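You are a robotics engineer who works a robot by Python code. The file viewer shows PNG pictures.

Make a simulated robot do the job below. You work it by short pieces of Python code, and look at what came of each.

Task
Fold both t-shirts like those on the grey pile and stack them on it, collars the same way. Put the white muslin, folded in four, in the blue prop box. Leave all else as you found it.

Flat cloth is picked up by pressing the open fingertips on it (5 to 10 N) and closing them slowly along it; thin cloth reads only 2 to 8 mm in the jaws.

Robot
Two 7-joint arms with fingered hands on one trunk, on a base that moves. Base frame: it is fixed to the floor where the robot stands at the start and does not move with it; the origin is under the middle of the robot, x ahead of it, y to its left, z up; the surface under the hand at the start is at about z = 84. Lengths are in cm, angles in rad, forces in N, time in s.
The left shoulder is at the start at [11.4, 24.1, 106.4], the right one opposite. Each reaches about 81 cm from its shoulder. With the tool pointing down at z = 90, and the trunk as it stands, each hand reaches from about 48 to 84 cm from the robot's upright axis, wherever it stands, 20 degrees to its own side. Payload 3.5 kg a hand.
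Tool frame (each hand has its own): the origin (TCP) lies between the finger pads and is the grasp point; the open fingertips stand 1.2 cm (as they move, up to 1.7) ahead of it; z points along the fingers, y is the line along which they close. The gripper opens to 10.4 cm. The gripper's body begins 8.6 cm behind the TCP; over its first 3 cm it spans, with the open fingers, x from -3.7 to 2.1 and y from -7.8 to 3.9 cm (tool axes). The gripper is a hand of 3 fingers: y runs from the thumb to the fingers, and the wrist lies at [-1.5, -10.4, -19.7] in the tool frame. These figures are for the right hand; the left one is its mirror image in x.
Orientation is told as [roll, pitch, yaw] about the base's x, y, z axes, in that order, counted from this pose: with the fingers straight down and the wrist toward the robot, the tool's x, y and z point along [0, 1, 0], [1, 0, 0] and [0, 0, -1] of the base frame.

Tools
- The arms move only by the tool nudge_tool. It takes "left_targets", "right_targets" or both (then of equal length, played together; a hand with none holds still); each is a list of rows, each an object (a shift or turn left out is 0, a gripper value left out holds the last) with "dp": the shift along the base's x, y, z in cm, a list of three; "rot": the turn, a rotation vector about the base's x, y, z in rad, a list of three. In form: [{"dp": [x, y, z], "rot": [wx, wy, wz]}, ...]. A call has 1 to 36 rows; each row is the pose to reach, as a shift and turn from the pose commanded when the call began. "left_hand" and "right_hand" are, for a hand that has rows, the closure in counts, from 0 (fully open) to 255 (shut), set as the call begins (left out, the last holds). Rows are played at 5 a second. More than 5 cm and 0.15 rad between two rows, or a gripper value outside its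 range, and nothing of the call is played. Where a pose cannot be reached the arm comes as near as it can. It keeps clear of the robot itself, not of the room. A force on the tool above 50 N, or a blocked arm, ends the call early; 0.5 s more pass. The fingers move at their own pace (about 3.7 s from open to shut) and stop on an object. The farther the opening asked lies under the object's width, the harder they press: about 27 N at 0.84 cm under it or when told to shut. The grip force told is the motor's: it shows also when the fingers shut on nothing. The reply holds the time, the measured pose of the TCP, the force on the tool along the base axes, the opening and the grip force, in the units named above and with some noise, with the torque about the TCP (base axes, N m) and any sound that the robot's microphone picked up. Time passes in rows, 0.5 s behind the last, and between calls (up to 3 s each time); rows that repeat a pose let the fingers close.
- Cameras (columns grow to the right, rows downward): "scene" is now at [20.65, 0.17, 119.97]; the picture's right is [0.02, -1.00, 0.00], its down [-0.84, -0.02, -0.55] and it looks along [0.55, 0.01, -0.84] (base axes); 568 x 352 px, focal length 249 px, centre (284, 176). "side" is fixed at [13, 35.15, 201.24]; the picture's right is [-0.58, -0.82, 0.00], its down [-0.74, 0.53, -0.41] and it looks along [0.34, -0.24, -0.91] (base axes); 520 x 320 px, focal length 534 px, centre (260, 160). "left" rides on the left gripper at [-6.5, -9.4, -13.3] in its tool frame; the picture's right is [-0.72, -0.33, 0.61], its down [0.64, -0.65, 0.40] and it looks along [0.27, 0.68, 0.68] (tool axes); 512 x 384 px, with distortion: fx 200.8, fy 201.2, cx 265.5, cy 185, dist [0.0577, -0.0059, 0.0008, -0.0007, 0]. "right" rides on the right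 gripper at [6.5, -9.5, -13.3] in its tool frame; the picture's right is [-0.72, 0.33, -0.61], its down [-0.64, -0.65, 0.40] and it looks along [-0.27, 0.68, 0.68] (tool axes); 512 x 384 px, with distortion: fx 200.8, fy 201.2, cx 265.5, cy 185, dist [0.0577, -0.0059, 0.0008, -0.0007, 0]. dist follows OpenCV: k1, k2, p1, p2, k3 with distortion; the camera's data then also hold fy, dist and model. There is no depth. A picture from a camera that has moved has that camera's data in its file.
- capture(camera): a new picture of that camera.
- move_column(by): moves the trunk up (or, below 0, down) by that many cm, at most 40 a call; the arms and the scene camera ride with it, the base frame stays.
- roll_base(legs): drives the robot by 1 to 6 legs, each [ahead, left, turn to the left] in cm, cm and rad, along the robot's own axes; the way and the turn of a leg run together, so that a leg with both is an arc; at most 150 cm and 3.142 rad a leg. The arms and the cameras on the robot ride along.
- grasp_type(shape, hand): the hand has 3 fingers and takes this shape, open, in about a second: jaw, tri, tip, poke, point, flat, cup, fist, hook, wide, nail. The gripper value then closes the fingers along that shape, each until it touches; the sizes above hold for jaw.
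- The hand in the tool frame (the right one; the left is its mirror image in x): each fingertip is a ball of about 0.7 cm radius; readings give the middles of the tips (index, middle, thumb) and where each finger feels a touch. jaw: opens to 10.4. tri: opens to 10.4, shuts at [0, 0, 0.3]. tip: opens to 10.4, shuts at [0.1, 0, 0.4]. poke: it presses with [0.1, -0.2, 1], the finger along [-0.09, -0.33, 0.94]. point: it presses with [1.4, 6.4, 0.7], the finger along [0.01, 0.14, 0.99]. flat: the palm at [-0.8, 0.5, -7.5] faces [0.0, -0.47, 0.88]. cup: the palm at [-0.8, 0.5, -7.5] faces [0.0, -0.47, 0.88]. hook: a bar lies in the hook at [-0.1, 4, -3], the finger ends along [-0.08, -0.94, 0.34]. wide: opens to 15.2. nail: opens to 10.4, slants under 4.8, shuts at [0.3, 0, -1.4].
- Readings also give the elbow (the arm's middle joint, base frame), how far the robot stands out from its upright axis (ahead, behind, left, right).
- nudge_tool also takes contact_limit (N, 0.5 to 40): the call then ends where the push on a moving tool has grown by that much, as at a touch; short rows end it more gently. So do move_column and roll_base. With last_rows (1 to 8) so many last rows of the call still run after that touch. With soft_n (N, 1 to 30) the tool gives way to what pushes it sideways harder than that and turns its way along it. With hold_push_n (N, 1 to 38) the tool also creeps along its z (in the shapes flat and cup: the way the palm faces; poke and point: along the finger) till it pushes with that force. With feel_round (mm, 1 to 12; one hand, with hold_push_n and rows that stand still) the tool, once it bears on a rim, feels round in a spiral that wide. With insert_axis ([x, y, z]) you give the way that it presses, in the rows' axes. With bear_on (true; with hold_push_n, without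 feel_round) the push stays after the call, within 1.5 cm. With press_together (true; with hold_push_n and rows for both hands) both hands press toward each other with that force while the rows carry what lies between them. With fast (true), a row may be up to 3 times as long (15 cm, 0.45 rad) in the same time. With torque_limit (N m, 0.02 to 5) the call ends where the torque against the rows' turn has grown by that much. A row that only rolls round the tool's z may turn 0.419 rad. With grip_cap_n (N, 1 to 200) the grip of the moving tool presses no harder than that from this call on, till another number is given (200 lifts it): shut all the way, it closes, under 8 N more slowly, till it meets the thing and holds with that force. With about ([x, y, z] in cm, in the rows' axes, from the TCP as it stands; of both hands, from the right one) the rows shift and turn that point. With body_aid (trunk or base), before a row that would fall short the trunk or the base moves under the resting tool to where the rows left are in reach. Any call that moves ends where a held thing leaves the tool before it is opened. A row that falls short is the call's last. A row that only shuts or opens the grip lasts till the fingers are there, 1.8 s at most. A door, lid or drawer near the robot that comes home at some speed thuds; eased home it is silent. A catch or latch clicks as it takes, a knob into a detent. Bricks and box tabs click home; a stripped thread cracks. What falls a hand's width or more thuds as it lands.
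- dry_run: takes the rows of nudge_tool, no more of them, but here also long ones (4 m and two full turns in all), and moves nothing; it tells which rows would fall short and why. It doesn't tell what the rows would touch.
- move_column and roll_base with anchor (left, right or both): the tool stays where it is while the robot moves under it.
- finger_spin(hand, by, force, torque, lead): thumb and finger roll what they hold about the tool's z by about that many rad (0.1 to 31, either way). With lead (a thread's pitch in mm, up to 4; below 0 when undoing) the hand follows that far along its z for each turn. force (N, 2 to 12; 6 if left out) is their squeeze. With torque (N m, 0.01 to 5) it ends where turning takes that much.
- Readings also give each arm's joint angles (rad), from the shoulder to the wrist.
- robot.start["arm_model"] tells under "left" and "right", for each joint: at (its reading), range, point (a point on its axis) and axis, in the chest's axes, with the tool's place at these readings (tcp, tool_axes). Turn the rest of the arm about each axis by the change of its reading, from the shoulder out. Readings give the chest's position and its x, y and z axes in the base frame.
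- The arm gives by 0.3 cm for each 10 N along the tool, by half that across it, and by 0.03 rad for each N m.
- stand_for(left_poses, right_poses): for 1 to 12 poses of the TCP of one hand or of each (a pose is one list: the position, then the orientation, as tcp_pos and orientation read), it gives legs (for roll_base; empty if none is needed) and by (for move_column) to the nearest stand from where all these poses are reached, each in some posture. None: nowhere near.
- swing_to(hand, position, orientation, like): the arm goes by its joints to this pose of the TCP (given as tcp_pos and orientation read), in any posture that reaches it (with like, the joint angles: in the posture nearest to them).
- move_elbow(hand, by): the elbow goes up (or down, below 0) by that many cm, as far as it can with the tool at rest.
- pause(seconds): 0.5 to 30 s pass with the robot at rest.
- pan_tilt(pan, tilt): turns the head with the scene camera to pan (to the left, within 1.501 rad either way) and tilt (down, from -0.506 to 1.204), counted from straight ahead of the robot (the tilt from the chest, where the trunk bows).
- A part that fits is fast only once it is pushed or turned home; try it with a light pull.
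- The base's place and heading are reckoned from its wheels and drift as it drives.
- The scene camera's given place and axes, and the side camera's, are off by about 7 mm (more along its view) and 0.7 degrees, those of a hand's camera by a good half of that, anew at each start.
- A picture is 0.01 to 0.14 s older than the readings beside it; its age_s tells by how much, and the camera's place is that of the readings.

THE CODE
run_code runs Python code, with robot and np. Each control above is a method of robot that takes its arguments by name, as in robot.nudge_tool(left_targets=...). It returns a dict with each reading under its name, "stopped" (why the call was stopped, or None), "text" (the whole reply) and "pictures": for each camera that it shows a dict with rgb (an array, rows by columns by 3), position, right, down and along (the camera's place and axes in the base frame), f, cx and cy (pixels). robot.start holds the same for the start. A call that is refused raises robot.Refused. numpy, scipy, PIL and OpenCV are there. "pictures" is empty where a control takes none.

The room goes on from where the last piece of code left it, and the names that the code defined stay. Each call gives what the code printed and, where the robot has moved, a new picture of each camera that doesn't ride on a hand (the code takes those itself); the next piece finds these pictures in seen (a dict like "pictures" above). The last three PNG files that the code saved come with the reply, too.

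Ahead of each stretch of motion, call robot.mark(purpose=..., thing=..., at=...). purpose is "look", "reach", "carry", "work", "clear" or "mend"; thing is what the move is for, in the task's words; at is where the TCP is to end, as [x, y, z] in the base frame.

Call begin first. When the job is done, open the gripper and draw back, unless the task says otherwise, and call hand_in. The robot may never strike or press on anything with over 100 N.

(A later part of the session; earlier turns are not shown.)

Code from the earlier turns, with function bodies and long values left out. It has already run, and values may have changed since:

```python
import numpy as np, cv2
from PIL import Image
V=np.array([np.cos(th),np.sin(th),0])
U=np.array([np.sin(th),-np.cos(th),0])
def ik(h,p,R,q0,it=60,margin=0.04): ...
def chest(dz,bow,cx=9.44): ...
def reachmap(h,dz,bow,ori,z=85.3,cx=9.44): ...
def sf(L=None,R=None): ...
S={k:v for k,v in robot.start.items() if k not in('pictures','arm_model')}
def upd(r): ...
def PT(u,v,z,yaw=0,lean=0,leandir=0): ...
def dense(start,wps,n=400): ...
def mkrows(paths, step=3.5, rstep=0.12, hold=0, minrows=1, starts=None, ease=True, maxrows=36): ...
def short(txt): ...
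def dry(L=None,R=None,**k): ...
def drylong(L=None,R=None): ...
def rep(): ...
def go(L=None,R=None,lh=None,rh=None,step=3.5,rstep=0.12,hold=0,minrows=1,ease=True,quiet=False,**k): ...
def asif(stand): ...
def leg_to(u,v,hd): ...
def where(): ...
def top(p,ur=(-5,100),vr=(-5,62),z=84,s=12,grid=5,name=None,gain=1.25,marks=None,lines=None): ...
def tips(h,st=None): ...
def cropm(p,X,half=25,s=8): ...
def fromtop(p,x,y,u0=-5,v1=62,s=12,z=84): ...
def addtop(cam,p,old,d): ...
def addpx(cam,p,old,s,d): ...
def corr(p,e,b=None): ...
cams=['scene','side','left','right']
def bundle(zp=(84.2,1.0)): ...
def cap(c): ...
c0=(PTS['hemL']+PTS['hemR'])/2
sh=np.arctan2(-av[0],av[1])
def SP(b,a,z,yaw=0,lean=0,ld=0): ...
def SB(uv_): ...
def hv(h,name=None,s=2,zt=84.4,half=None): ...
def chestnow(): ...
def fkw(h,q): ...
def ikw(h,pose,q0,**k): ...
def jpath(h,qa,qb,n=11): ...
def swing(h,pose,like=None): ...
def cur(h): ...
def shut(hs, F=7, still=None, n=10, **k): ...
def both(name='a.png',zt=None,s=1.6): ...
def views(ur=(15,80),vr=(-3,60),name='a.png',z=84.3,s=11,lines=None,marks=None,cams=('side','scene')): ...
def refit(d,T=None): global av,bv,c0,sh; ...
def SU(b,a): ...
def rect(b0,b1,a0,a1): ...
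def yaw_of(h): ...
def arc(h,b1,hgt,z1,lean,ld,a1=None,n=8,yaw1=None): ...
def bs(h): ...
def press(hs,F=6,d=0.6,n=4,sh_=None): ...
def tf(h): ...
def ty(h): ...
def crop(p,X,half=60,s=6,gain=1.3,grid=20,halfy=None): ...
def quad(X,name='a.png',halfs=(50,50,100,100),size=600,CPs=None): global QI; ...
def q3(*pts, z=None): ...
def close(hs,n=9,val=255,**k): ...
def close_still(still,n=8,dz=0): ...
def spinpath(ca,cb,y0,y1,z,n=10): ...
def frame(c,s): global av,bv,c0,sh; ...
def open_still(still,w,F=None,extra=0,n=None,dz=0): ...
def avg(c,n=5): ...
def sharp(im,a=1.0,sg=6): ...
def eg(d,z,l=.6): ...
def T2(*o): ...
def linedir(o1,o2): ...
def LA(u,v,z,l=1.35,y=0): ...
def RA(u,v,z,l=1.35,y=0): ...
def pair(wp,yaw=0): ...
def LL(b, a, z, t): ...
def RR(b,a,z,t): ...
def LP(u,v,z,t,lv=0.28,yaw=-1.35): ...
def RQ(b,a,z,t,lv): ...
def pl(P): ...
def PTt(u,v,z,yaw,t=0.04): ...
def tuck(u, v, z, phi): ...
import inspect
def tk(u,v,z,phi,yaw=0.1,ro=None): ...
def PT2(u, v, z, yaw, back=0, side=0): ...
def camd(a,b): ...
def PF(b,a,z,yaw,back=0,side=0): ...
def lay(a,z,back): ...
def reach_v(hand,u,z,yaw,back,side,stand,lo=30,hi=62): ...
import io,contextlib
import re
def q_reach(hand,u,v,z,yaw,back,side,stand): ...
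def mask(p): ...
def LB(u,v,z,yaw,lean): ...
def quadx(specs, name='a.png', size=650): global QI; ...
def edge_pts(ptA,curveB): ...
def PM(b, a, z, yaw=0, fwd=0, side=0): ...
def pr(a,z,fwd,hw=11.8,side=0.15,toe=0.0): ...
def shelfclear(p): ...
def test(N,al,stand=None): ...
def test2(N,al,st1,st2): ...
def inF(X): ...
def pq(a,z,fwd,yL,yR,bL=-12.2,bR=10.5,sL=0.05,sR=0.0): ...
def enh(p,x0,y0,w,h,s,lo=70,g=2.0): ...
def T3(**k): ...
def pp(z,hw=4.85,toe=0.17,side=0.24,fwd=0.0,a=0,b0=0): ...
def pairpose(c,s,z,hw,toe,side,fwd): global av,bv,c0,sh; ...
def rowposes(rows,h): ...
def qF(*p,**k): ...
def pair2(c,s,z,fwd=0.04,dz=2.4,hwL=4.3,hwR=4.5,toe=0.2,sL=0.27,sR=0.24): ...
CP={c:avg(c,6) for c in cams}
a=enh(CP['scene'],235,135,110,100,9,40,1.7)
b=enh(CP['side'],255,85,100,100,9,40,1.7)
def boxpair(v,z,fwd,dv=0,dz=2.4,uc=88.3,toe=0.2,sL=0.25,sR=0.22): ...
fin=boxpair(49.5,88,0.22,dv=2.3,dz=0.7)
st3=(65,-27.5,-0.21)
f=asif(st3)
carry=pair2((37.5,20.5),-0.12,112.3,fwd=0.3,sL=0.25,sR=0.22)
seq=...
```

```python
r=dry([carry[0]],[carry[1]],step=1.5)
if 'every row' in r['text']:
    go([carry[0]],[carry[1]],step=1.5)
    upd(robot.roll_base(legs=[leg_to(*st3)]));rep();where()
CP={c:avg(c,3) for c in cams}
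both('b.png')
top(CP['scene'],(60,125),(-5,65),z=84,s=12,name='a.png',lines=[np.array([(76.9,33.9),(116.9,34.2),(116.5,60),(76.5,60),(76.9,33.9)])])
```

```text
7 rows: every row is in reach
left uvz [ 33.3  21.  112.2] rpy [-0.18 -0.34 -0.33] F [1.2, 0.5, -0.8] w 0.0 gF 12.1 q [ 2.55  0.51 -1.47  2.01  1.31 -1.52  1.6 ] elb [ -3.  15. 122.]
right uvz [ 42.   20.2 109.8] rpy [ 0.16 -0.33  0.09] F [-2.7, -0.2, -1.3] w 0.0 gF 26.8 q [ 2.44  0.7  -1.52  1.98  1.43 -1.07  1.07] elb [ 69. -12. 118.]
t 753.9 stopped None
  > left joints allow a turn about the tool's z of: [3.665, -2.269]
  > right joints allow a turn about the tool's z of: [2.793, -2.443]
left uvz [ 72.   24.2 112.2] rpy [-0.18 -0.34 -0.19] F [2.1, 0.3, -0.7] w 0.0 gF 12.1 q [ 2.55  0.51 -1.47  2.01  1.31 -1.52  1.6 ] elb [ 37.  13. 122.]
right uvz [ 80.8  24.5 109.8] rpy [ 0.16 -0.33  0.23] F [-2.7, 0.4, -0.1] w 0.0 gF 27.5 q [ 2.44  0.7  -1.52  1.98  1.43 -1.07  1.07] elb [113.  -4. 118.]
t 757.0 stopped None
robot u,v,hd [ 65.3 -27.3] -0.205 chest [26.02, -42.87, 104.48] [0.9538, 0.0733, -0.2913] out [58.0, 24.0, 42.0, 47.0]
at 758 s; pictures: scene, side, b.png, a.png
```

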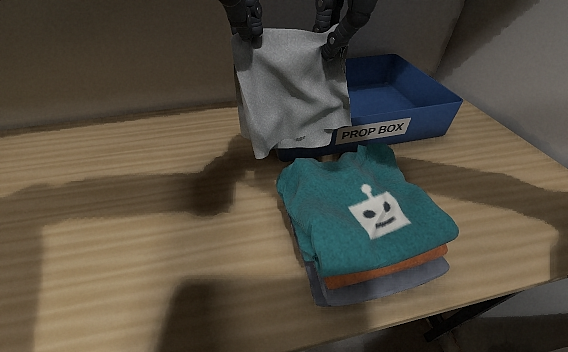

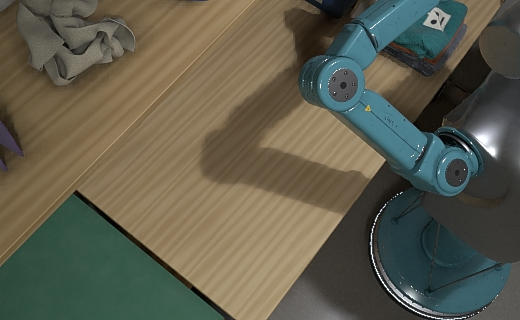

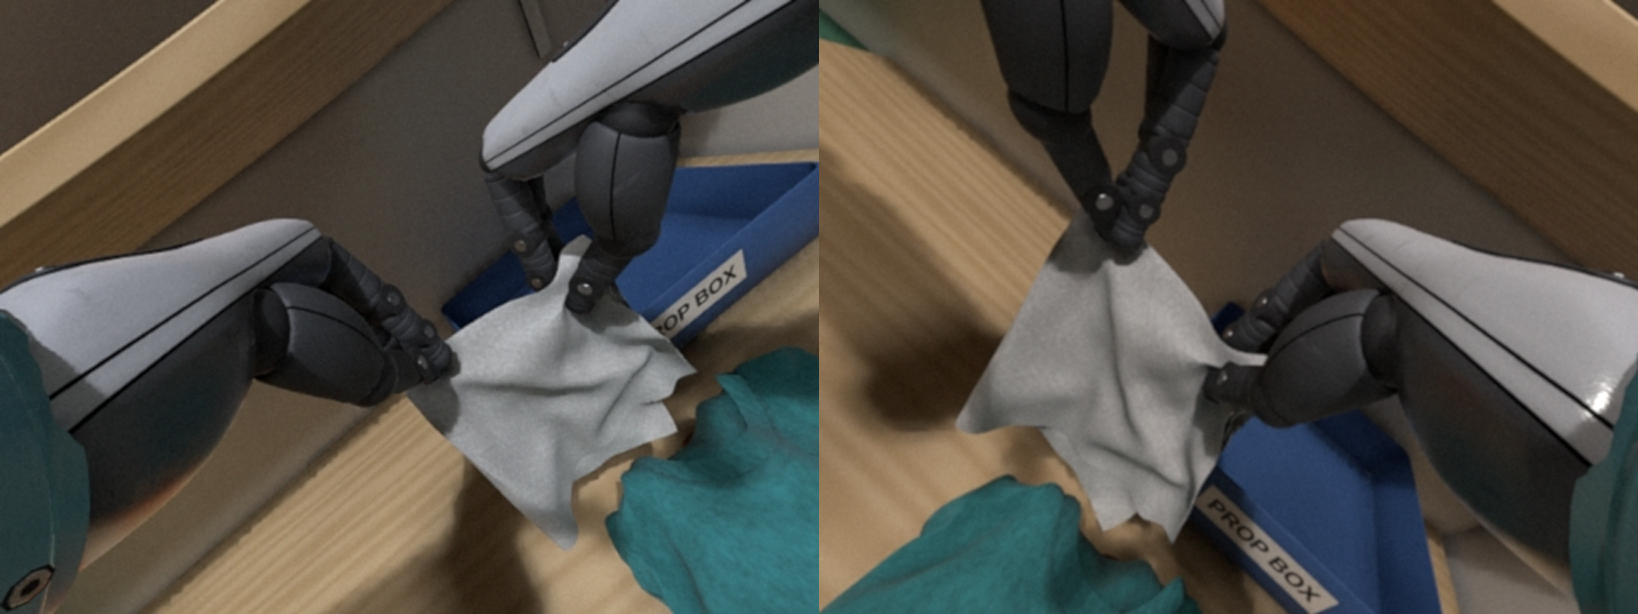

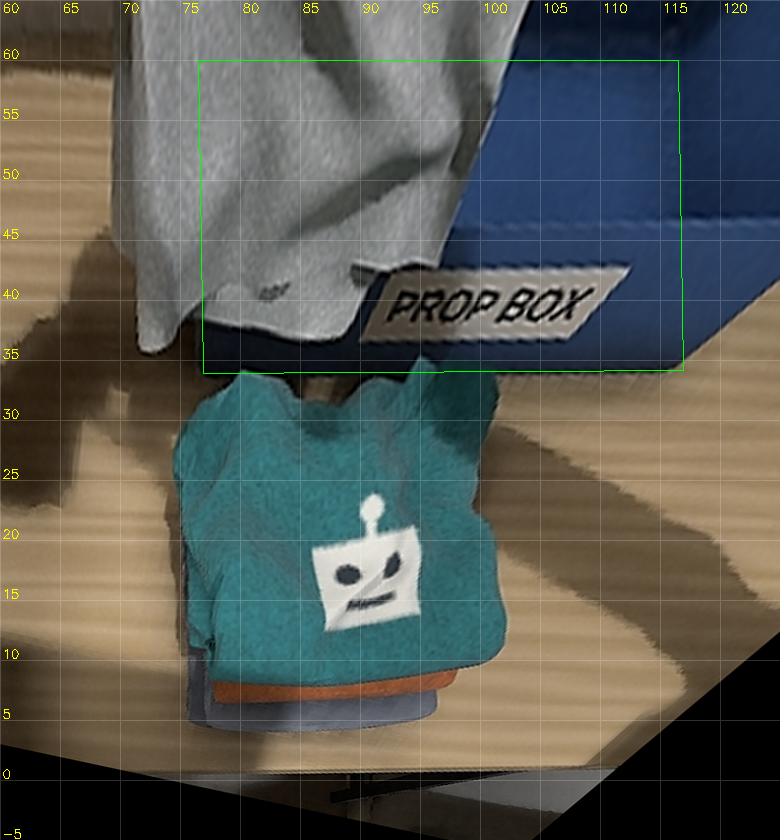

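```python
seq=[boxpair(31.5,111.3,0.35,uc=82.5),boxpair(39.5,107.8,0.35,uc=88),boxpair(40.2,105,0.3)]
L=[p[0] for p in seq];R=[p[1] for p in seq]
rows=mkrows({'left':L,'right':R},step=1.6,rstep=0.07,hold=0,minrows=1,ease=True)
A_,B_=rowposes(rows,'left'),rowposes(rows,'right')
print(len(A_),min(camd(a,b) for a,b in zip(A_,B_)),max(np.linalg.norm(a[0]-b[0]) for a,b in zip(A_,B_)),min(shelfclear(a) for a in A_))
r=dry(L,R,step=1.6,rstep=0.07)
if 'every row' in r['text']: go(L,R,step=1.6,rstep=0.07)
CP={c:avg(c,3) for c in cams}
quadx({'scene':(345,105,65),'side':(340,20,55),'left':(370,240,130),'right':(170,240,130)})
```

```text
18 6.672374990059423 9.13149965777802 3.1
18 rows: every row is in reach
left uvz [ 84.1  40.2 105. ] rpy [-0.19 -0.35 -0.21] F [1.3, 0.9, -0.6] w 0.0 gF 11.8 q [ 2.27  0.13 -1.64  1.28  1.07 -1.15  1.35] elb [ 49.  17. 116.]
right uvz [ 92.8  40.2 102.6] rpy [ 0.16 -0.34  0.2 ] F [-2.3, 0.8, -0.5] w 0.0 gF 27.0 q [ 2.13  0.65 -1.55  1.39  1.52 -0.82  0.44] elb [112.   1. 111.]
t 761.8 stopped None
  > left joints allow a turn about the tool's z of: [1.571, -0.873]
  > right joints allow a turn about the tool's z of: [1.92, -1.047]
at 762 s; pictures: scene, side, a.png
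```

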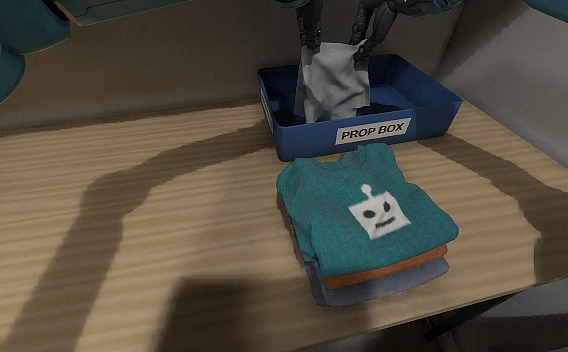

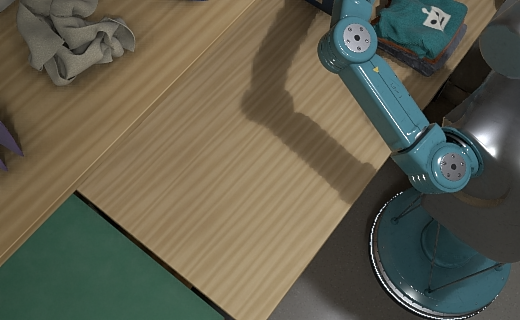

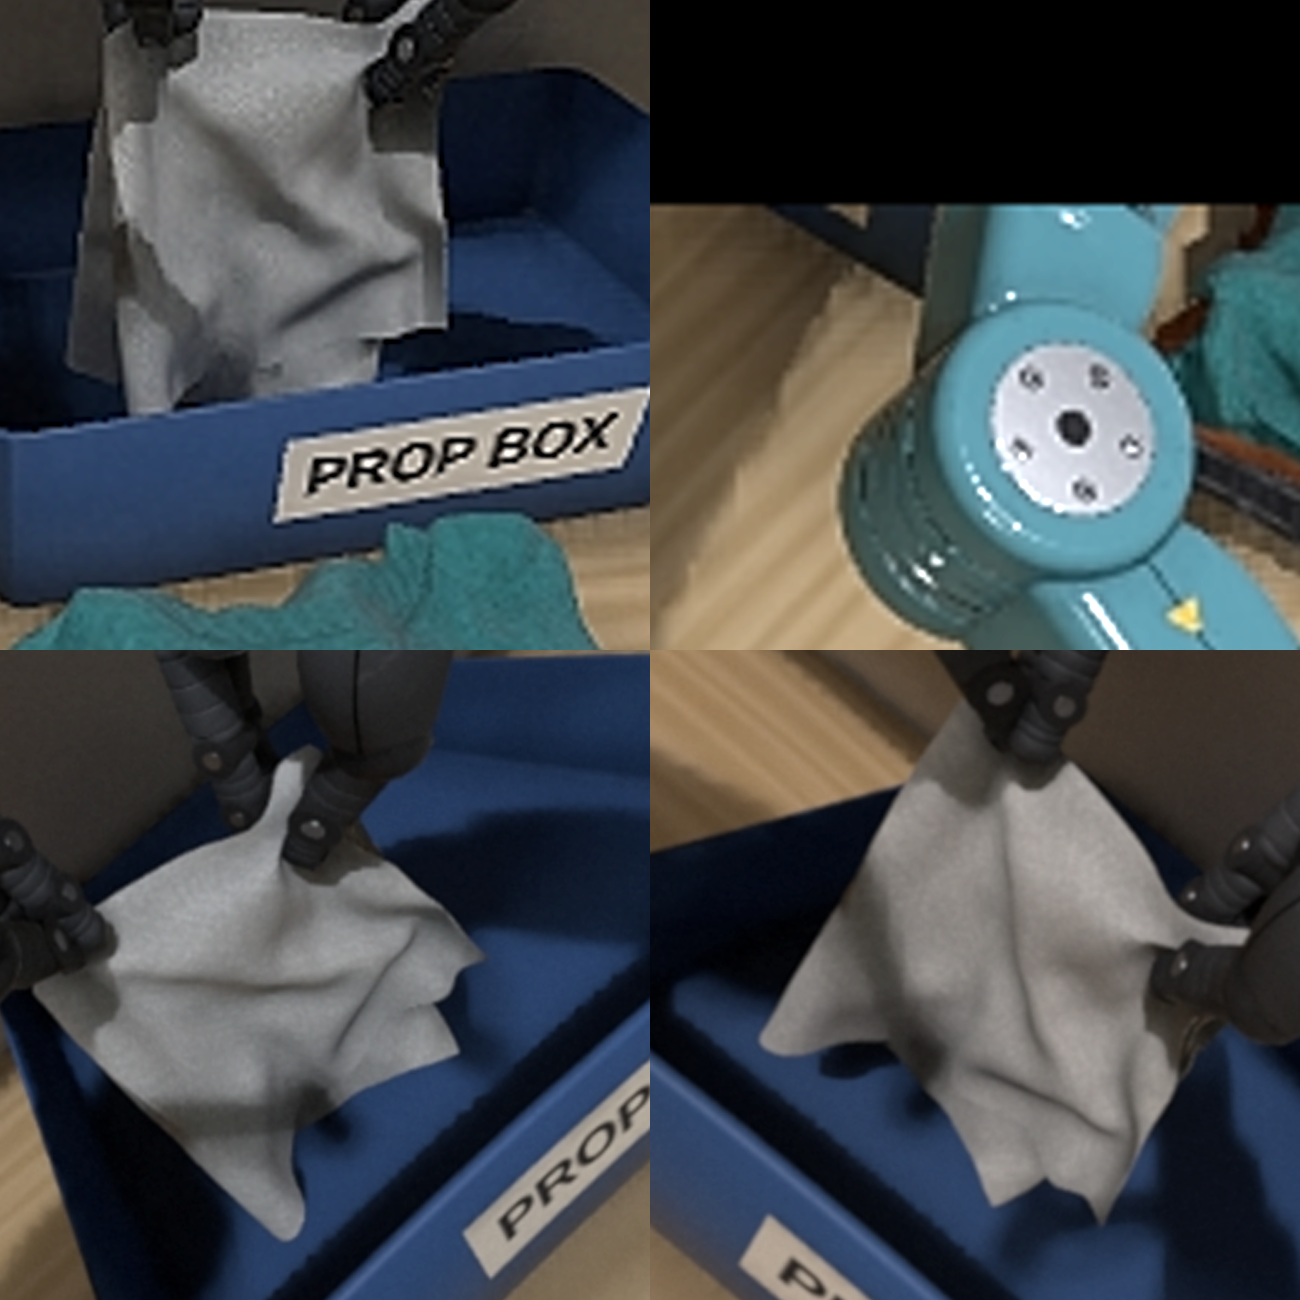

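```python
print('top corner',q3((445,328),(485,960),(1103,1222)))
print('inner corner',q3((457,1052),(997,1205)))
print('fold corner',q3((287,1240),(762,1048)))
for z in (89.5,90.5,91.5): X=q3((70,365),z=z);print(z,X,np.linalg.norm(X-(tf('left')+np.array([-1.8,0,-0.7]))).round(1))
print('rim',q3((30,435),z=92.5),q3((620,348),z=92.5),q3((400,1245),z=92.5),q3((700,1105),z=92.5))
```

```text
top corner (array([97. , 38. , 92.2]), array([0.12, 0.08, 0.09]))
inner corner (array([93.7, 37.2, 89.9]), array([0.05, 0.05]))
fold corner (array([83.2, 36.6, 89.1]), array([0.05, 0.05]))
89.5 [81.8 43.2 89.5] 15.1
90.5 [81.4 41.6 90.5] 13.9
91.5 [81.  40.  91.5] 12.9
rim [78.  33.9 92.5] [102.7  34.4  92.5] [86.4 33.3 92.5] [84.8 33.3 92.5]
at 762 s; pictures: none, as the robot has not moved
```

```python
seq=[boxpair(36.6,103,0.18),boxpair(35.7,100.5,0.1),boxpair(36.8,98.7,0.1,0.1,2.4),boxpair(41.8,97.2,0.14,0.8,2.25),boxpair(46.3,94.4,0.2,1.5,1.8),boxpair(49.2,90.8,0.22,2.1,1.1)]
L=[p[0] for p in seq];R=[p[1] for p in seq]
rows=mkrows({'left':L,'right':R},step=1.2,rstep=0.07,hold=0,minrows=1,ease=True)
A_,B_=rowposes(rows,'left'),rowposes(rows,'right')
print(len(A_),min(camd(a,b) for a,b in zip(A_,B_)),max(np.linalg.norm(a[0]-b[0]) for a,b in zip(A_,B_)),min(shelfclear(a) for a in A_))
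r=dry(L,R,step=1.2,rstep=0.07)
if 'every row' in r['text']: go(L,R,step=1.2,rstep=0.07)
CP={c:avg(c,3) for c in cams}
quadx({'scene':(345,115,75),'side':(380,50,75),'left':(350,250,150),'right':(170,250,150)})
```

```text
25 6.665041505508713 9.076365847628658 4.8
25 rows: every row is in reach
left uvz [84.  49.2 90.8] rpy [-0.2  -0.26 -0.2 ] F [1.4, -0.6, -0.3] w 0.0 gF 12.3 q [ 1.97 -0.   -1.7   0.81  1.06 -0.84  1.14] elb [ 54.  18. 106.]
right uvz [92.7 47.2 89.7] rpy [ 0.17 -0.26  0.2 ] F [-2.0, 1.0, -1.1] w 0.0 gF 27.6 q [ 1.89  0.4  -1.55  0.92  1.64 -0.7   0.11] elb [106.   6. 105.]
t 767.8 stopped None
  > left joints allow a turn about the tool's z of: [0.524, -0.524]
  > right joints allow a turn about the tool's z of: [1.396, -0.349]
at 768 s; pictures: scene, side, a.png
```

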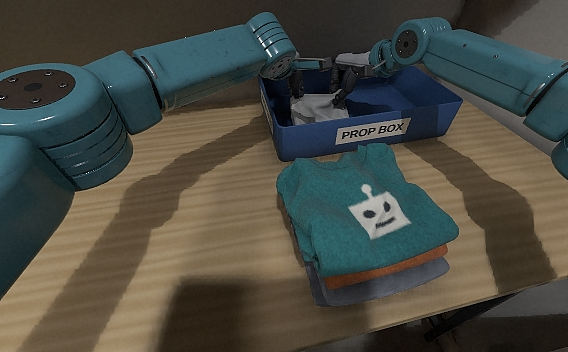

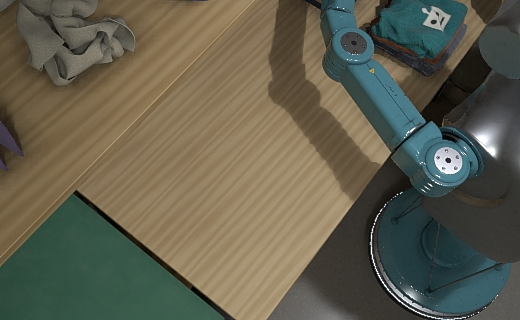

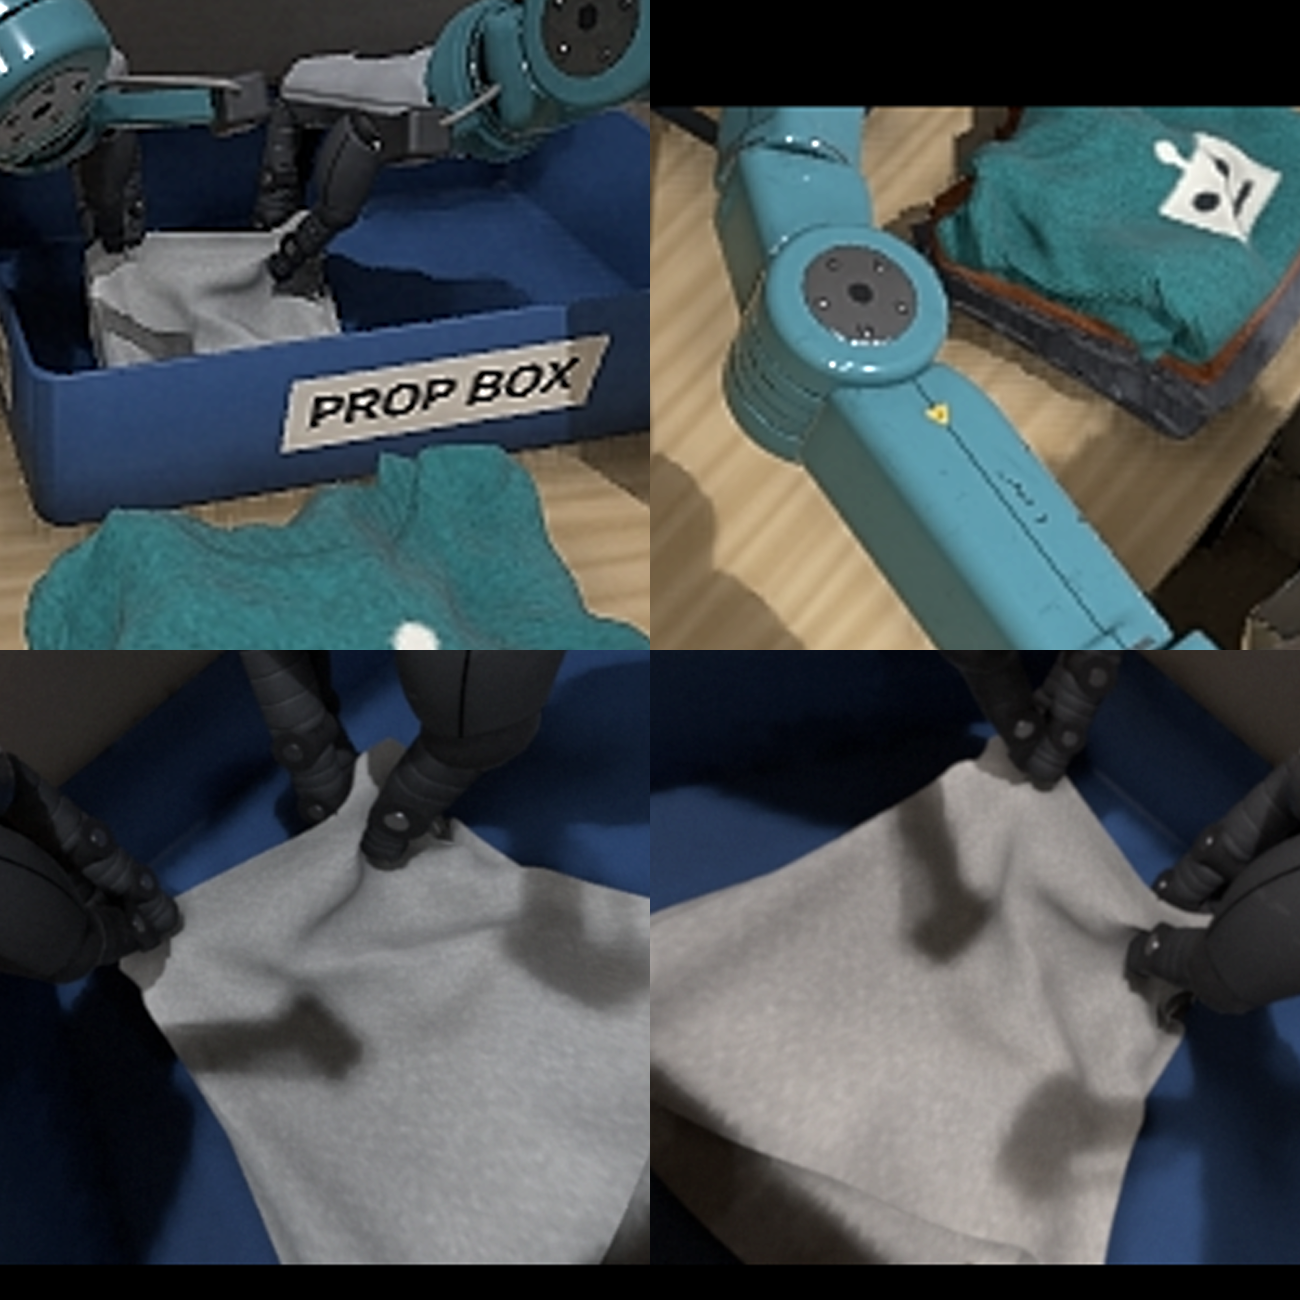

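```python
for v in (51.5,51,50.5,50):
    e=boxpair(v,87.3,0.22,2.2,0.4)
    e2=(e[0],(e[1][0]+1.5*np.array([V[0],V[1],0]),e[1][1]))
    with contextlib.redirect_stdout(io.StringIO()): r=drylong([e[0],e2[0]],[e[1],e2[1]])
    print(v,r['text'][:160].replace('\n',' '))
both('b.png')
```

```text
51.5 every row is in reach left fingertips at the last pose, as now bent (base frame): [[96.5, -40.3, 87.2], [97.1, -38.3, 86.7], [96.5, -39.3, 87.0]] right fingerti
51 every row is in reach left fingertips at the last pose, as now bent (base frame): [[96.0, -40.4, 87.2], [96.6, -38.4, 86.7], [96.0, -39.5, 87.0]] right fingerti
50.5 every row is in reach left fingertips at the last pose, as now bent (base frame): [[95.6, -40.6, 87.2], [96.2, -38.5, 86.7], [95.5, -39.6, 87.0]] right fingerti
50 every row is in reach left fingertips at the last pose, as now bent (base frame): [[95.1, -40.7, 87.2], [95.7, -38.7, 86.7], [95.1, -39.7, 87.0]] right fingerti
at 768 s; pictures: scene, side, b.png
```

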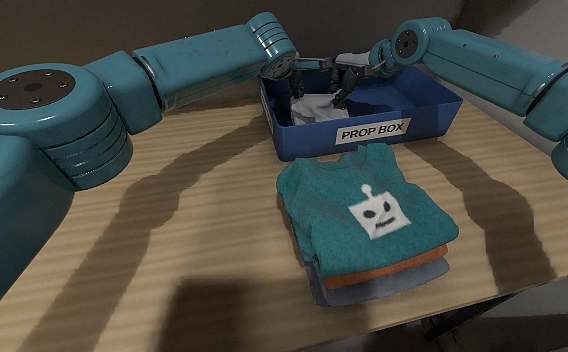

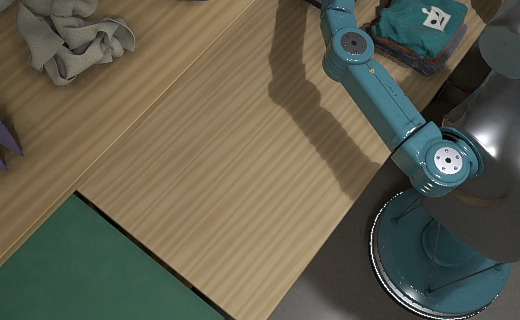

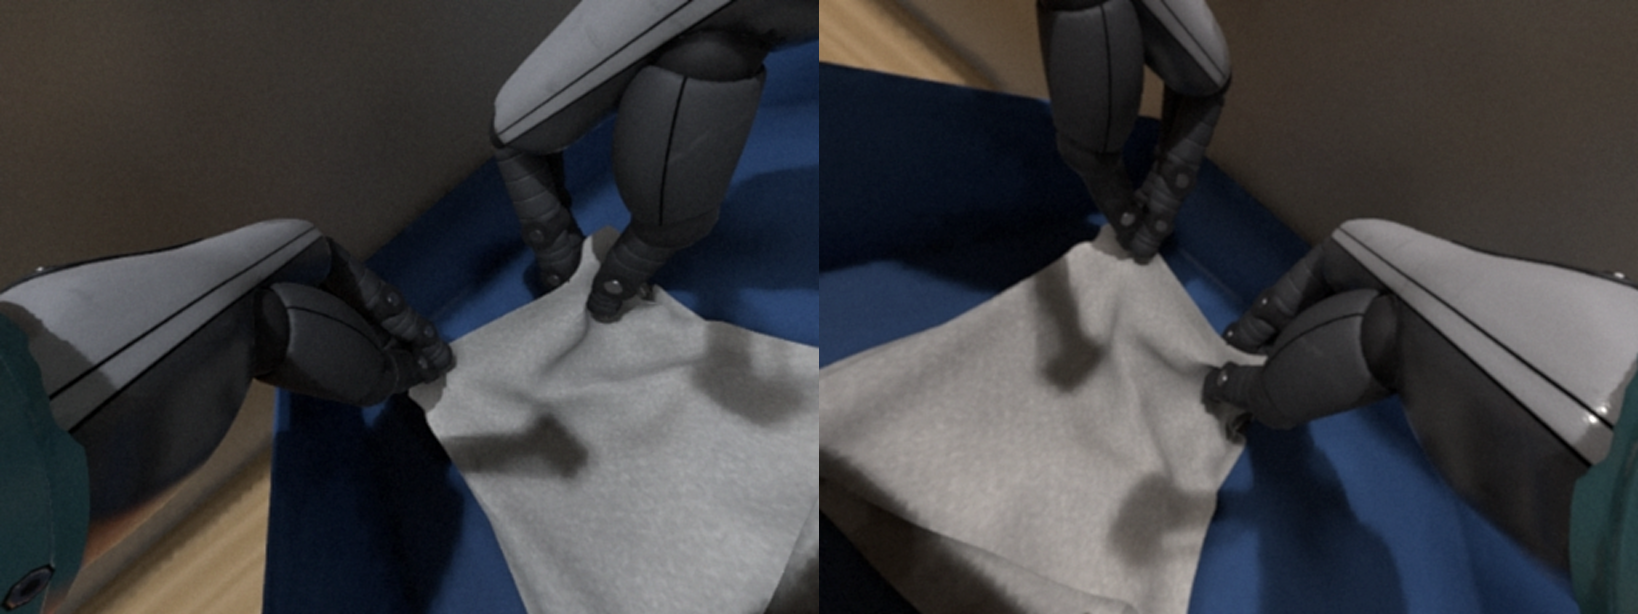

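```python
e1=boxpair(50.7,88.6,0.2,2.2,0.7);e=boxpair(51.3,86.7,0.17,2.2,0.3)
up=[boxpair(52.0,90,0.22,1.8,0.0),boxpair(49,96,0.22,1.0,0.0),boxpair(44.5,101,0.15,0,0)]
with contextlib.redirect_stdout(io.StringIO()): r=drylong([e1[0],e[0],(e[0][0]+1.2*np.array([V[0],V[1],0]),e[0][1])]+[p[0] for p in up],[e1[1],e[1],(e[1][0]+1.8*np.array([V[0],V[1],0]),e[1][1])]+[p[1] for p in up])
print(r['text'][:200])
if 'every row' in r['text']:
    go([e1[0],e[0]],[e1[1],e[1]],step=0.9)
    robot.mark(purpose='clear',thing='white muslin',at=[float(x) for x in up[-1][0][0]])
    open_still({'left':-1,'right':-1},2.6,dz=0.3)
CP={c:avg(c,2) for c in cams}
both('b.png')
```

```text
left hand would fall short: row 3 (row 3: the arm is stretched; short by 0.9 cm and 0.0 rad; another posture of the arm reaches the last pose; with body_aid the robot looks for a place from which the
at 768 s; pictures: scene, side, b.png
```

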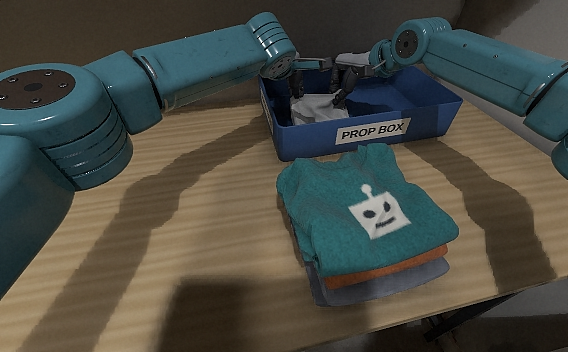

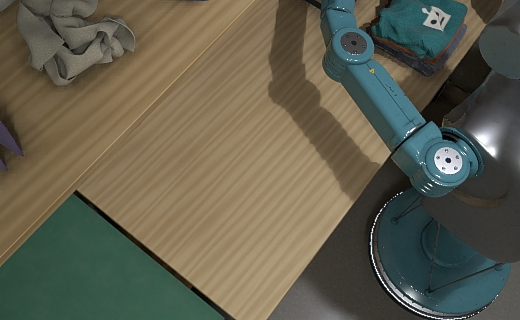

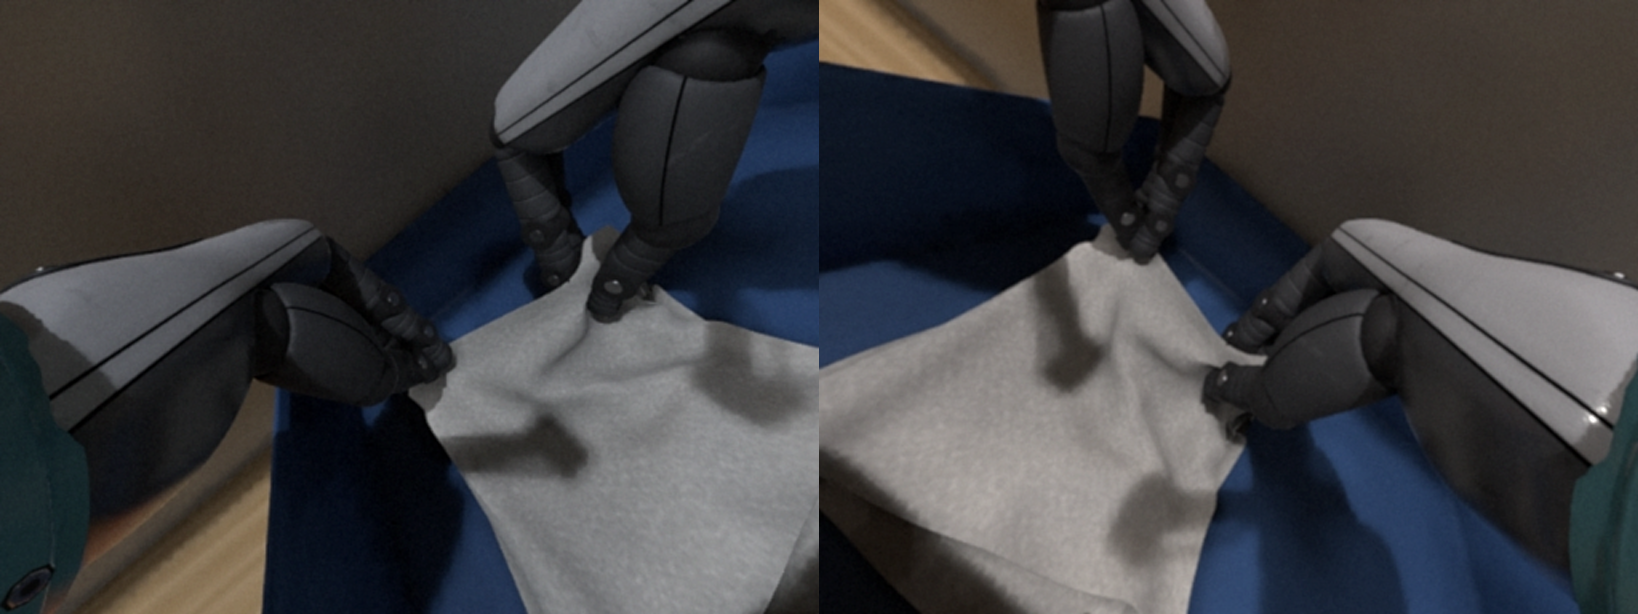

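```python
Vv=np.array([V[0],V[1],0]);Z=np.array([0,0,1.])
e1=boxpair(50.5,88.6,0.23,2.2,0.7);e=boxpair(51.0,86.7,0.24,2.2,0.3)
oL=(e[0][0]+0.8*Vv+0.4*Z,e[0][1]);oR=(e[1][0]+1.6*Vv+0.4*Z,e[1][1])
up=[boxpair(51.6,90.5,0.26,1.3,0.0),boxpair(48.5,96,0.22,1.0,0.0),boxpair(44.5,101,0.15,0,0)]
with contextlib.redirect_stdout(io.StringIO()): r=drylong([e1[0],e[0],oL]+[p[0] for p in up],[e1[1],e[1],oR]+[p[1] for p in up])
print(r['text'][:200])
if 'every row' in r['text']:
    robot.mark(purpose='carry',thing='white muslin',at=[float(x) for x in e[0][0]])
    go([e1[0],e[0]],[e1[1],e[1]],step=0.9)
    robot.mark(purpose='clear',thing='white muslin',at=[float(x) for x in up[-1][0][0]])
    go([oL],[oR],lh=200,rh=190,minrows=5,ease=False)
CP={c:avg(c,2) for c in cams}
both('b.png')
```

```text
every row is in reach
left fingertips at the last pose, as now bent (base frame): [[89.8, -42.3, 100.9], [90.4, -40.2, 100.3], [89.8, -41.3, 100.7]]
right fingertips at the last pose, as now bent (bas
left uvz [84.  51.  86.7] rpy [-0.2  -0.28 -0.21] F [1.0, -0.8, -0.1] w 0.0 gF 15.1 q [ 1.87 -0.07 -1.69  0.64  1.04 -0.73  1.05] elb [ 55.  18. 104.]
right uvz [92.7 48.8 86.4] rpy [ 0.16 -0.28  0.2 ] F [-1.6, 1.1, 0.2] w 0.0 gF 27.1 q [ 1.81  0.33 -1.5   0.79  1.66 -0.63 -0.01] elb [104.   7. 102.]
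t 769.7 stopped None
  > left joints allow a turn about the tool's z of: [0.349, -0.349]
  > right joints allow a turn about the tool's z of: [0.0, 0.0]
left uvz [84.  51.8 87. ] rpy [-0.2  -0.28 -0.2 ] F [1.5, 1.1, -0.8] w 2.35 gF 0.1 q [ 1.87 -0.12 -1.67  0.52  1.08 -0.72  0.97] elb [ 57.  17. 104.]
right uvz [92.8 50.3 86.8] rpy [ 0.17 -0.28  0.2 ] F [-1.7, -0.7, -0.7] w 2.56 gF 0.1 q [ 1.8   0.22 -1.43  0.56  1.74 -0.69 -0.19] elb [101.   8. 102.]
t 771.5 stopped None
  > left joints allow a turn about the tool's z of: [0.349, -0.175]
  > right joints allow a turn about the tool's z of: [0.0, 0.0]
at 772 s; pictures: scene, side, b.png
```

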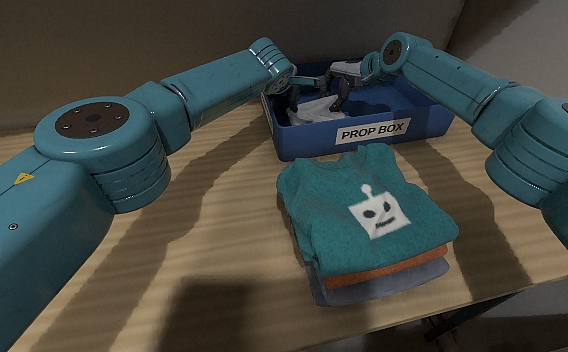

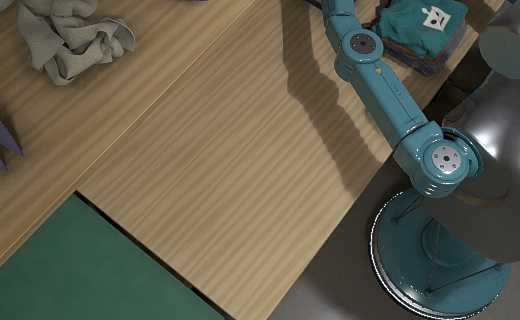

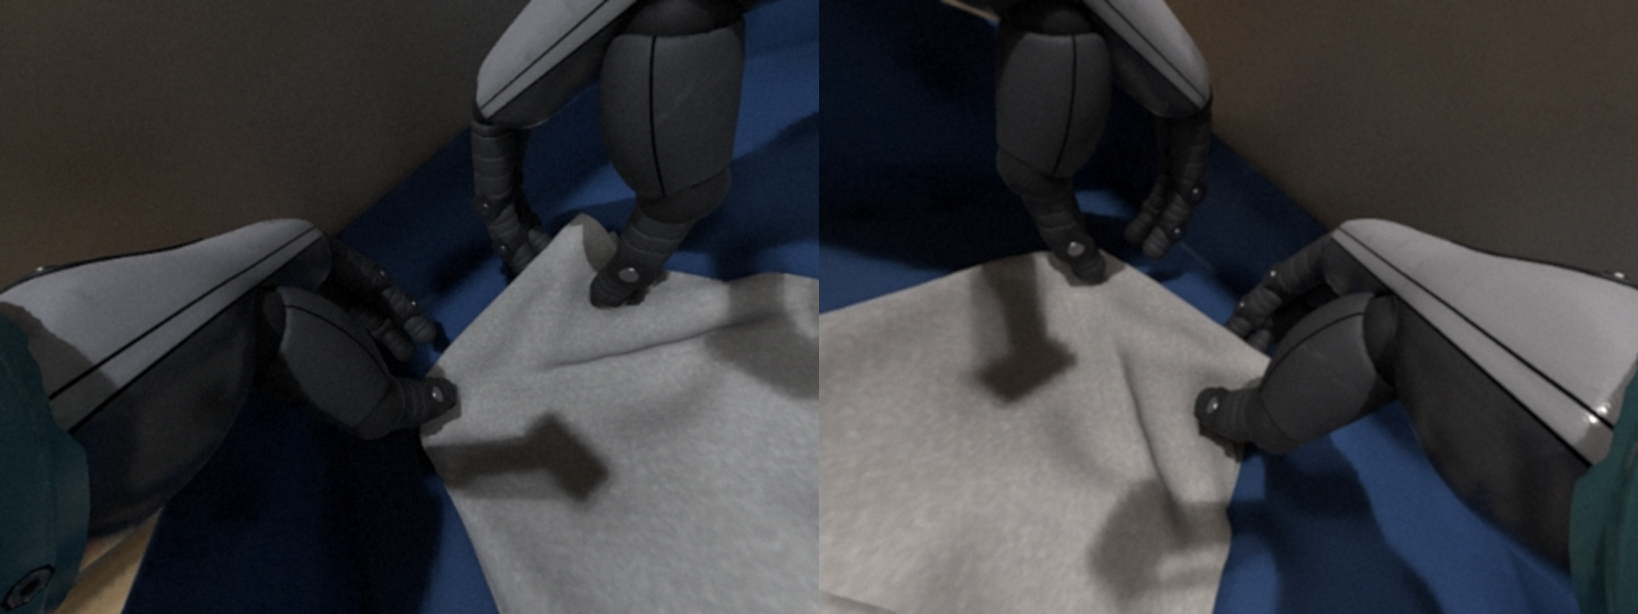

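```python
Uu=np.array([U[0],U[1],0])
pL,pR=cur('left'),cur('right')
L=[(pL[0]+0.8*Z,pL[1]),(pL[0]+4.5*Z-0.3*Vv,pL[1]),boxpair(47.5,96.5,0.2,0,0,uc=87.5)[0],boxpair(42,101,0.0,0,0,uc=86.5)[0]]
R=[(pR[0]+0.6*Z+1.0*Uu+0.2*Vv,pR[1]),(pR[0]+4.5*Z+2.2*Uu-0.2*Vv,pR[1]),boxpair(46.5,96.5,0.2,0,0,uc=91)[1],boxpair(41,101,0.0,0,0,uc=91.5)[1]]
r=dry(L,R,step=1.6)
if 'every row' in r['text']: go(L,R,lh=160,rh=140,step=1.6)
CP={c:avg(c,4) for c in cams}
both('b.png')
ims=[top(CP[c],(74,104),(31,61),z=85.3,s=24,gain=1.7) for c in('left','right')]
Image.fromarray(np.hstack([np.array(i) for i in ims])).save('a.png')
```

```text
15 rows: every row is in reach
left uvz [ 82.2  42.1 101. ] rpy [-0.25 -0.06 -0.19] F [1.9, 0.5, -0.2] w 3.86 gF 0.0 q [ 2.13  0.09 -1.47  0.99  1.28 -1.22  1.05] elb [ 51.  18. 112.]
right uvz [ 95.9  41.  101. ] rpy [ 0.22 -0.04  0.19] F [-0.5, -0.2, 0.5] w 4.54 gF 0.2 q [ 2.12  0.44 -1.48  0.87  1.78 -1.17  0.1 ] elb [107.   5. 111.]
t 775.1 stopped None
  > left joints allow a turn about the tool's z of: [1.047, -0.524]
  > right joints allow a turn about the tool's z of: [1.222, -0.349]
at 775 s; pictures: scene, side, b.png, a.png
```

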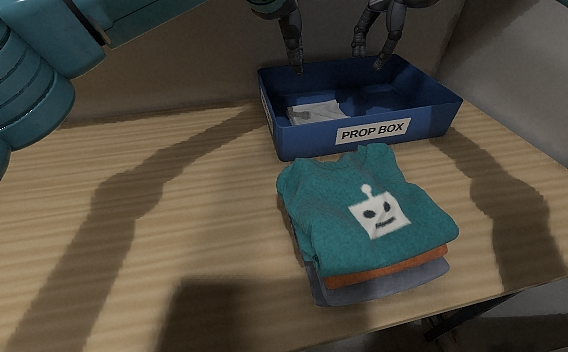

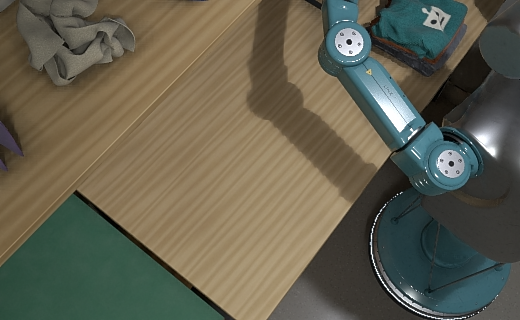

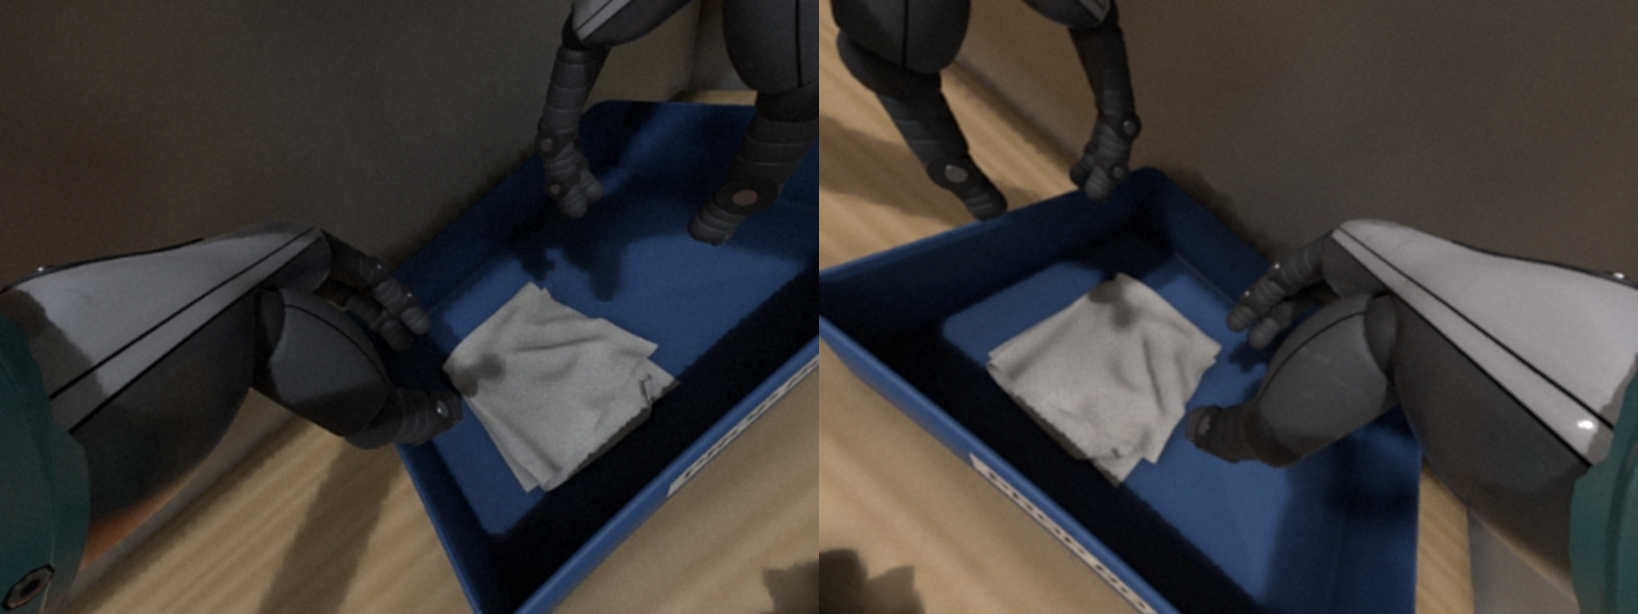

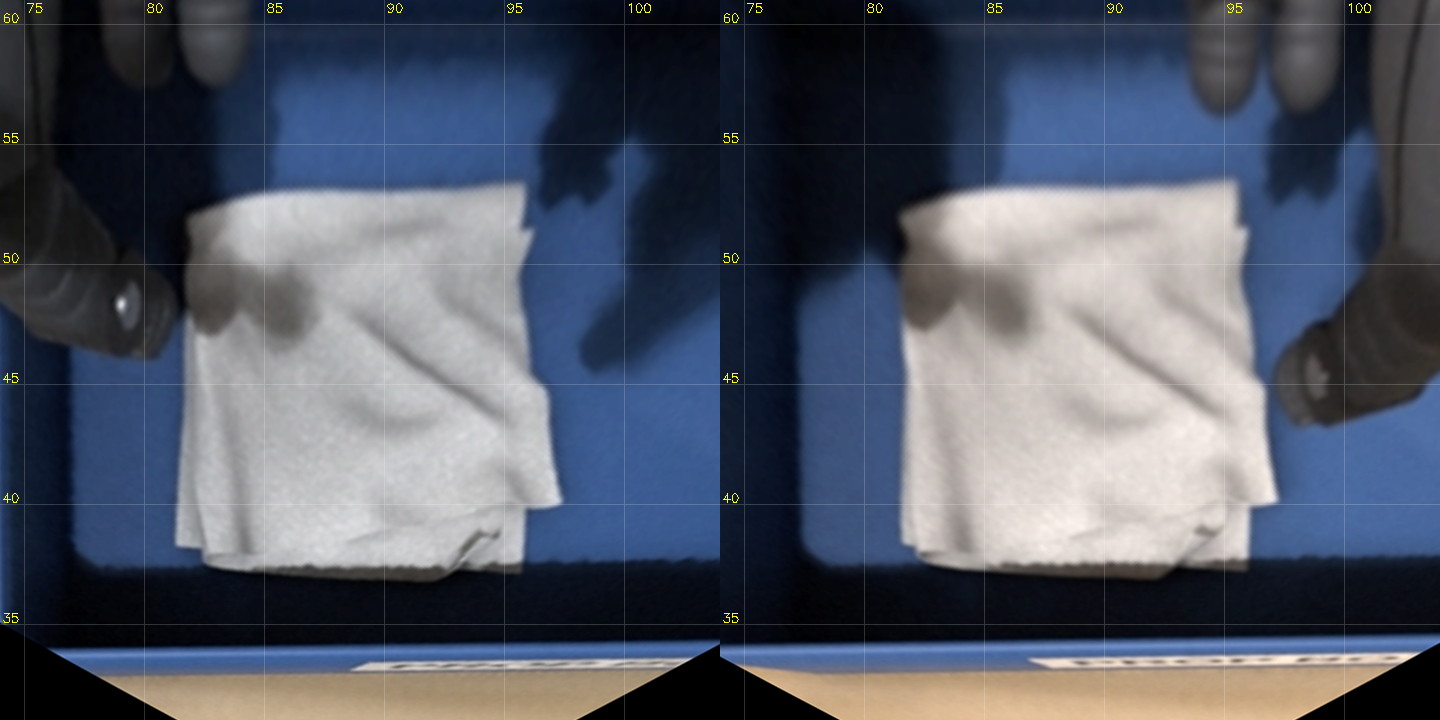

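```python
L=[PT2(77,32,105,-0.2,0.05,-0.15),PT2(68,19,108,-0.15,0.1,-0.05)]
R=[PT2(97,30,105,0.1,0.05,0.15),PT2(96,17,108,0.0,0.1,0.05)]
print([shelfclear(p) for p in L+R])
r=dry(L,R,step=3)
if 'every row' in r['text']:
    robot.mark(purpose='clear',thing='white muslin and stack',at=[float(x) for x in L[-1][0]])
    go(L,R,lh=0,rh=0,step=3,hold=1)
CP={c:avg(c,4) for c in cams}
quadx({'scene':(365,205,115),'side':(420,50,70),'left':(370,200,150),'right':(150,200,150)})
top(CP['scene'],(65,105),(-5,35),z=93,s=18,name='b.png',lines=[np.array([(75.7,2.6),(93.3,3.6),(92,25.1),(74.4,24),(75.7,2.6)])])
```

```text
[np.float64(2.7), np.float64(10.8), np.float64(4.8), np.float64(12.3)]
12 rows: every row is in reach
left uvz [ 68.   18.9 108. ] rpy [-0.07  0.1  -0.16] F [0.8, 0.2, 0.2] w 10.39 gF 0.0 q [ 2.46  0.5  -1.36  1.92  1.7  -1.75  1.52] elb [ 38.  14. 120.]
right uvz [ 96.  17. 108.] rpy [0.05 0.1  0.  ] F [0.2, -0.3, 0.3] w 10.18 gF 0.1 q [ 2.52  0.92 -1.53  1.89  1.77 -1.56  0.84] elb [117.  -9. 117.]
t 778.2 stopped None
  > left joints allow a turn about the tool's z of: [2.793, -1.745]
  > right joints allow a turn about the tool's z of: [2.094, -1.92]
at 778 s; pictures: scene, side, a.png, b.png
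```

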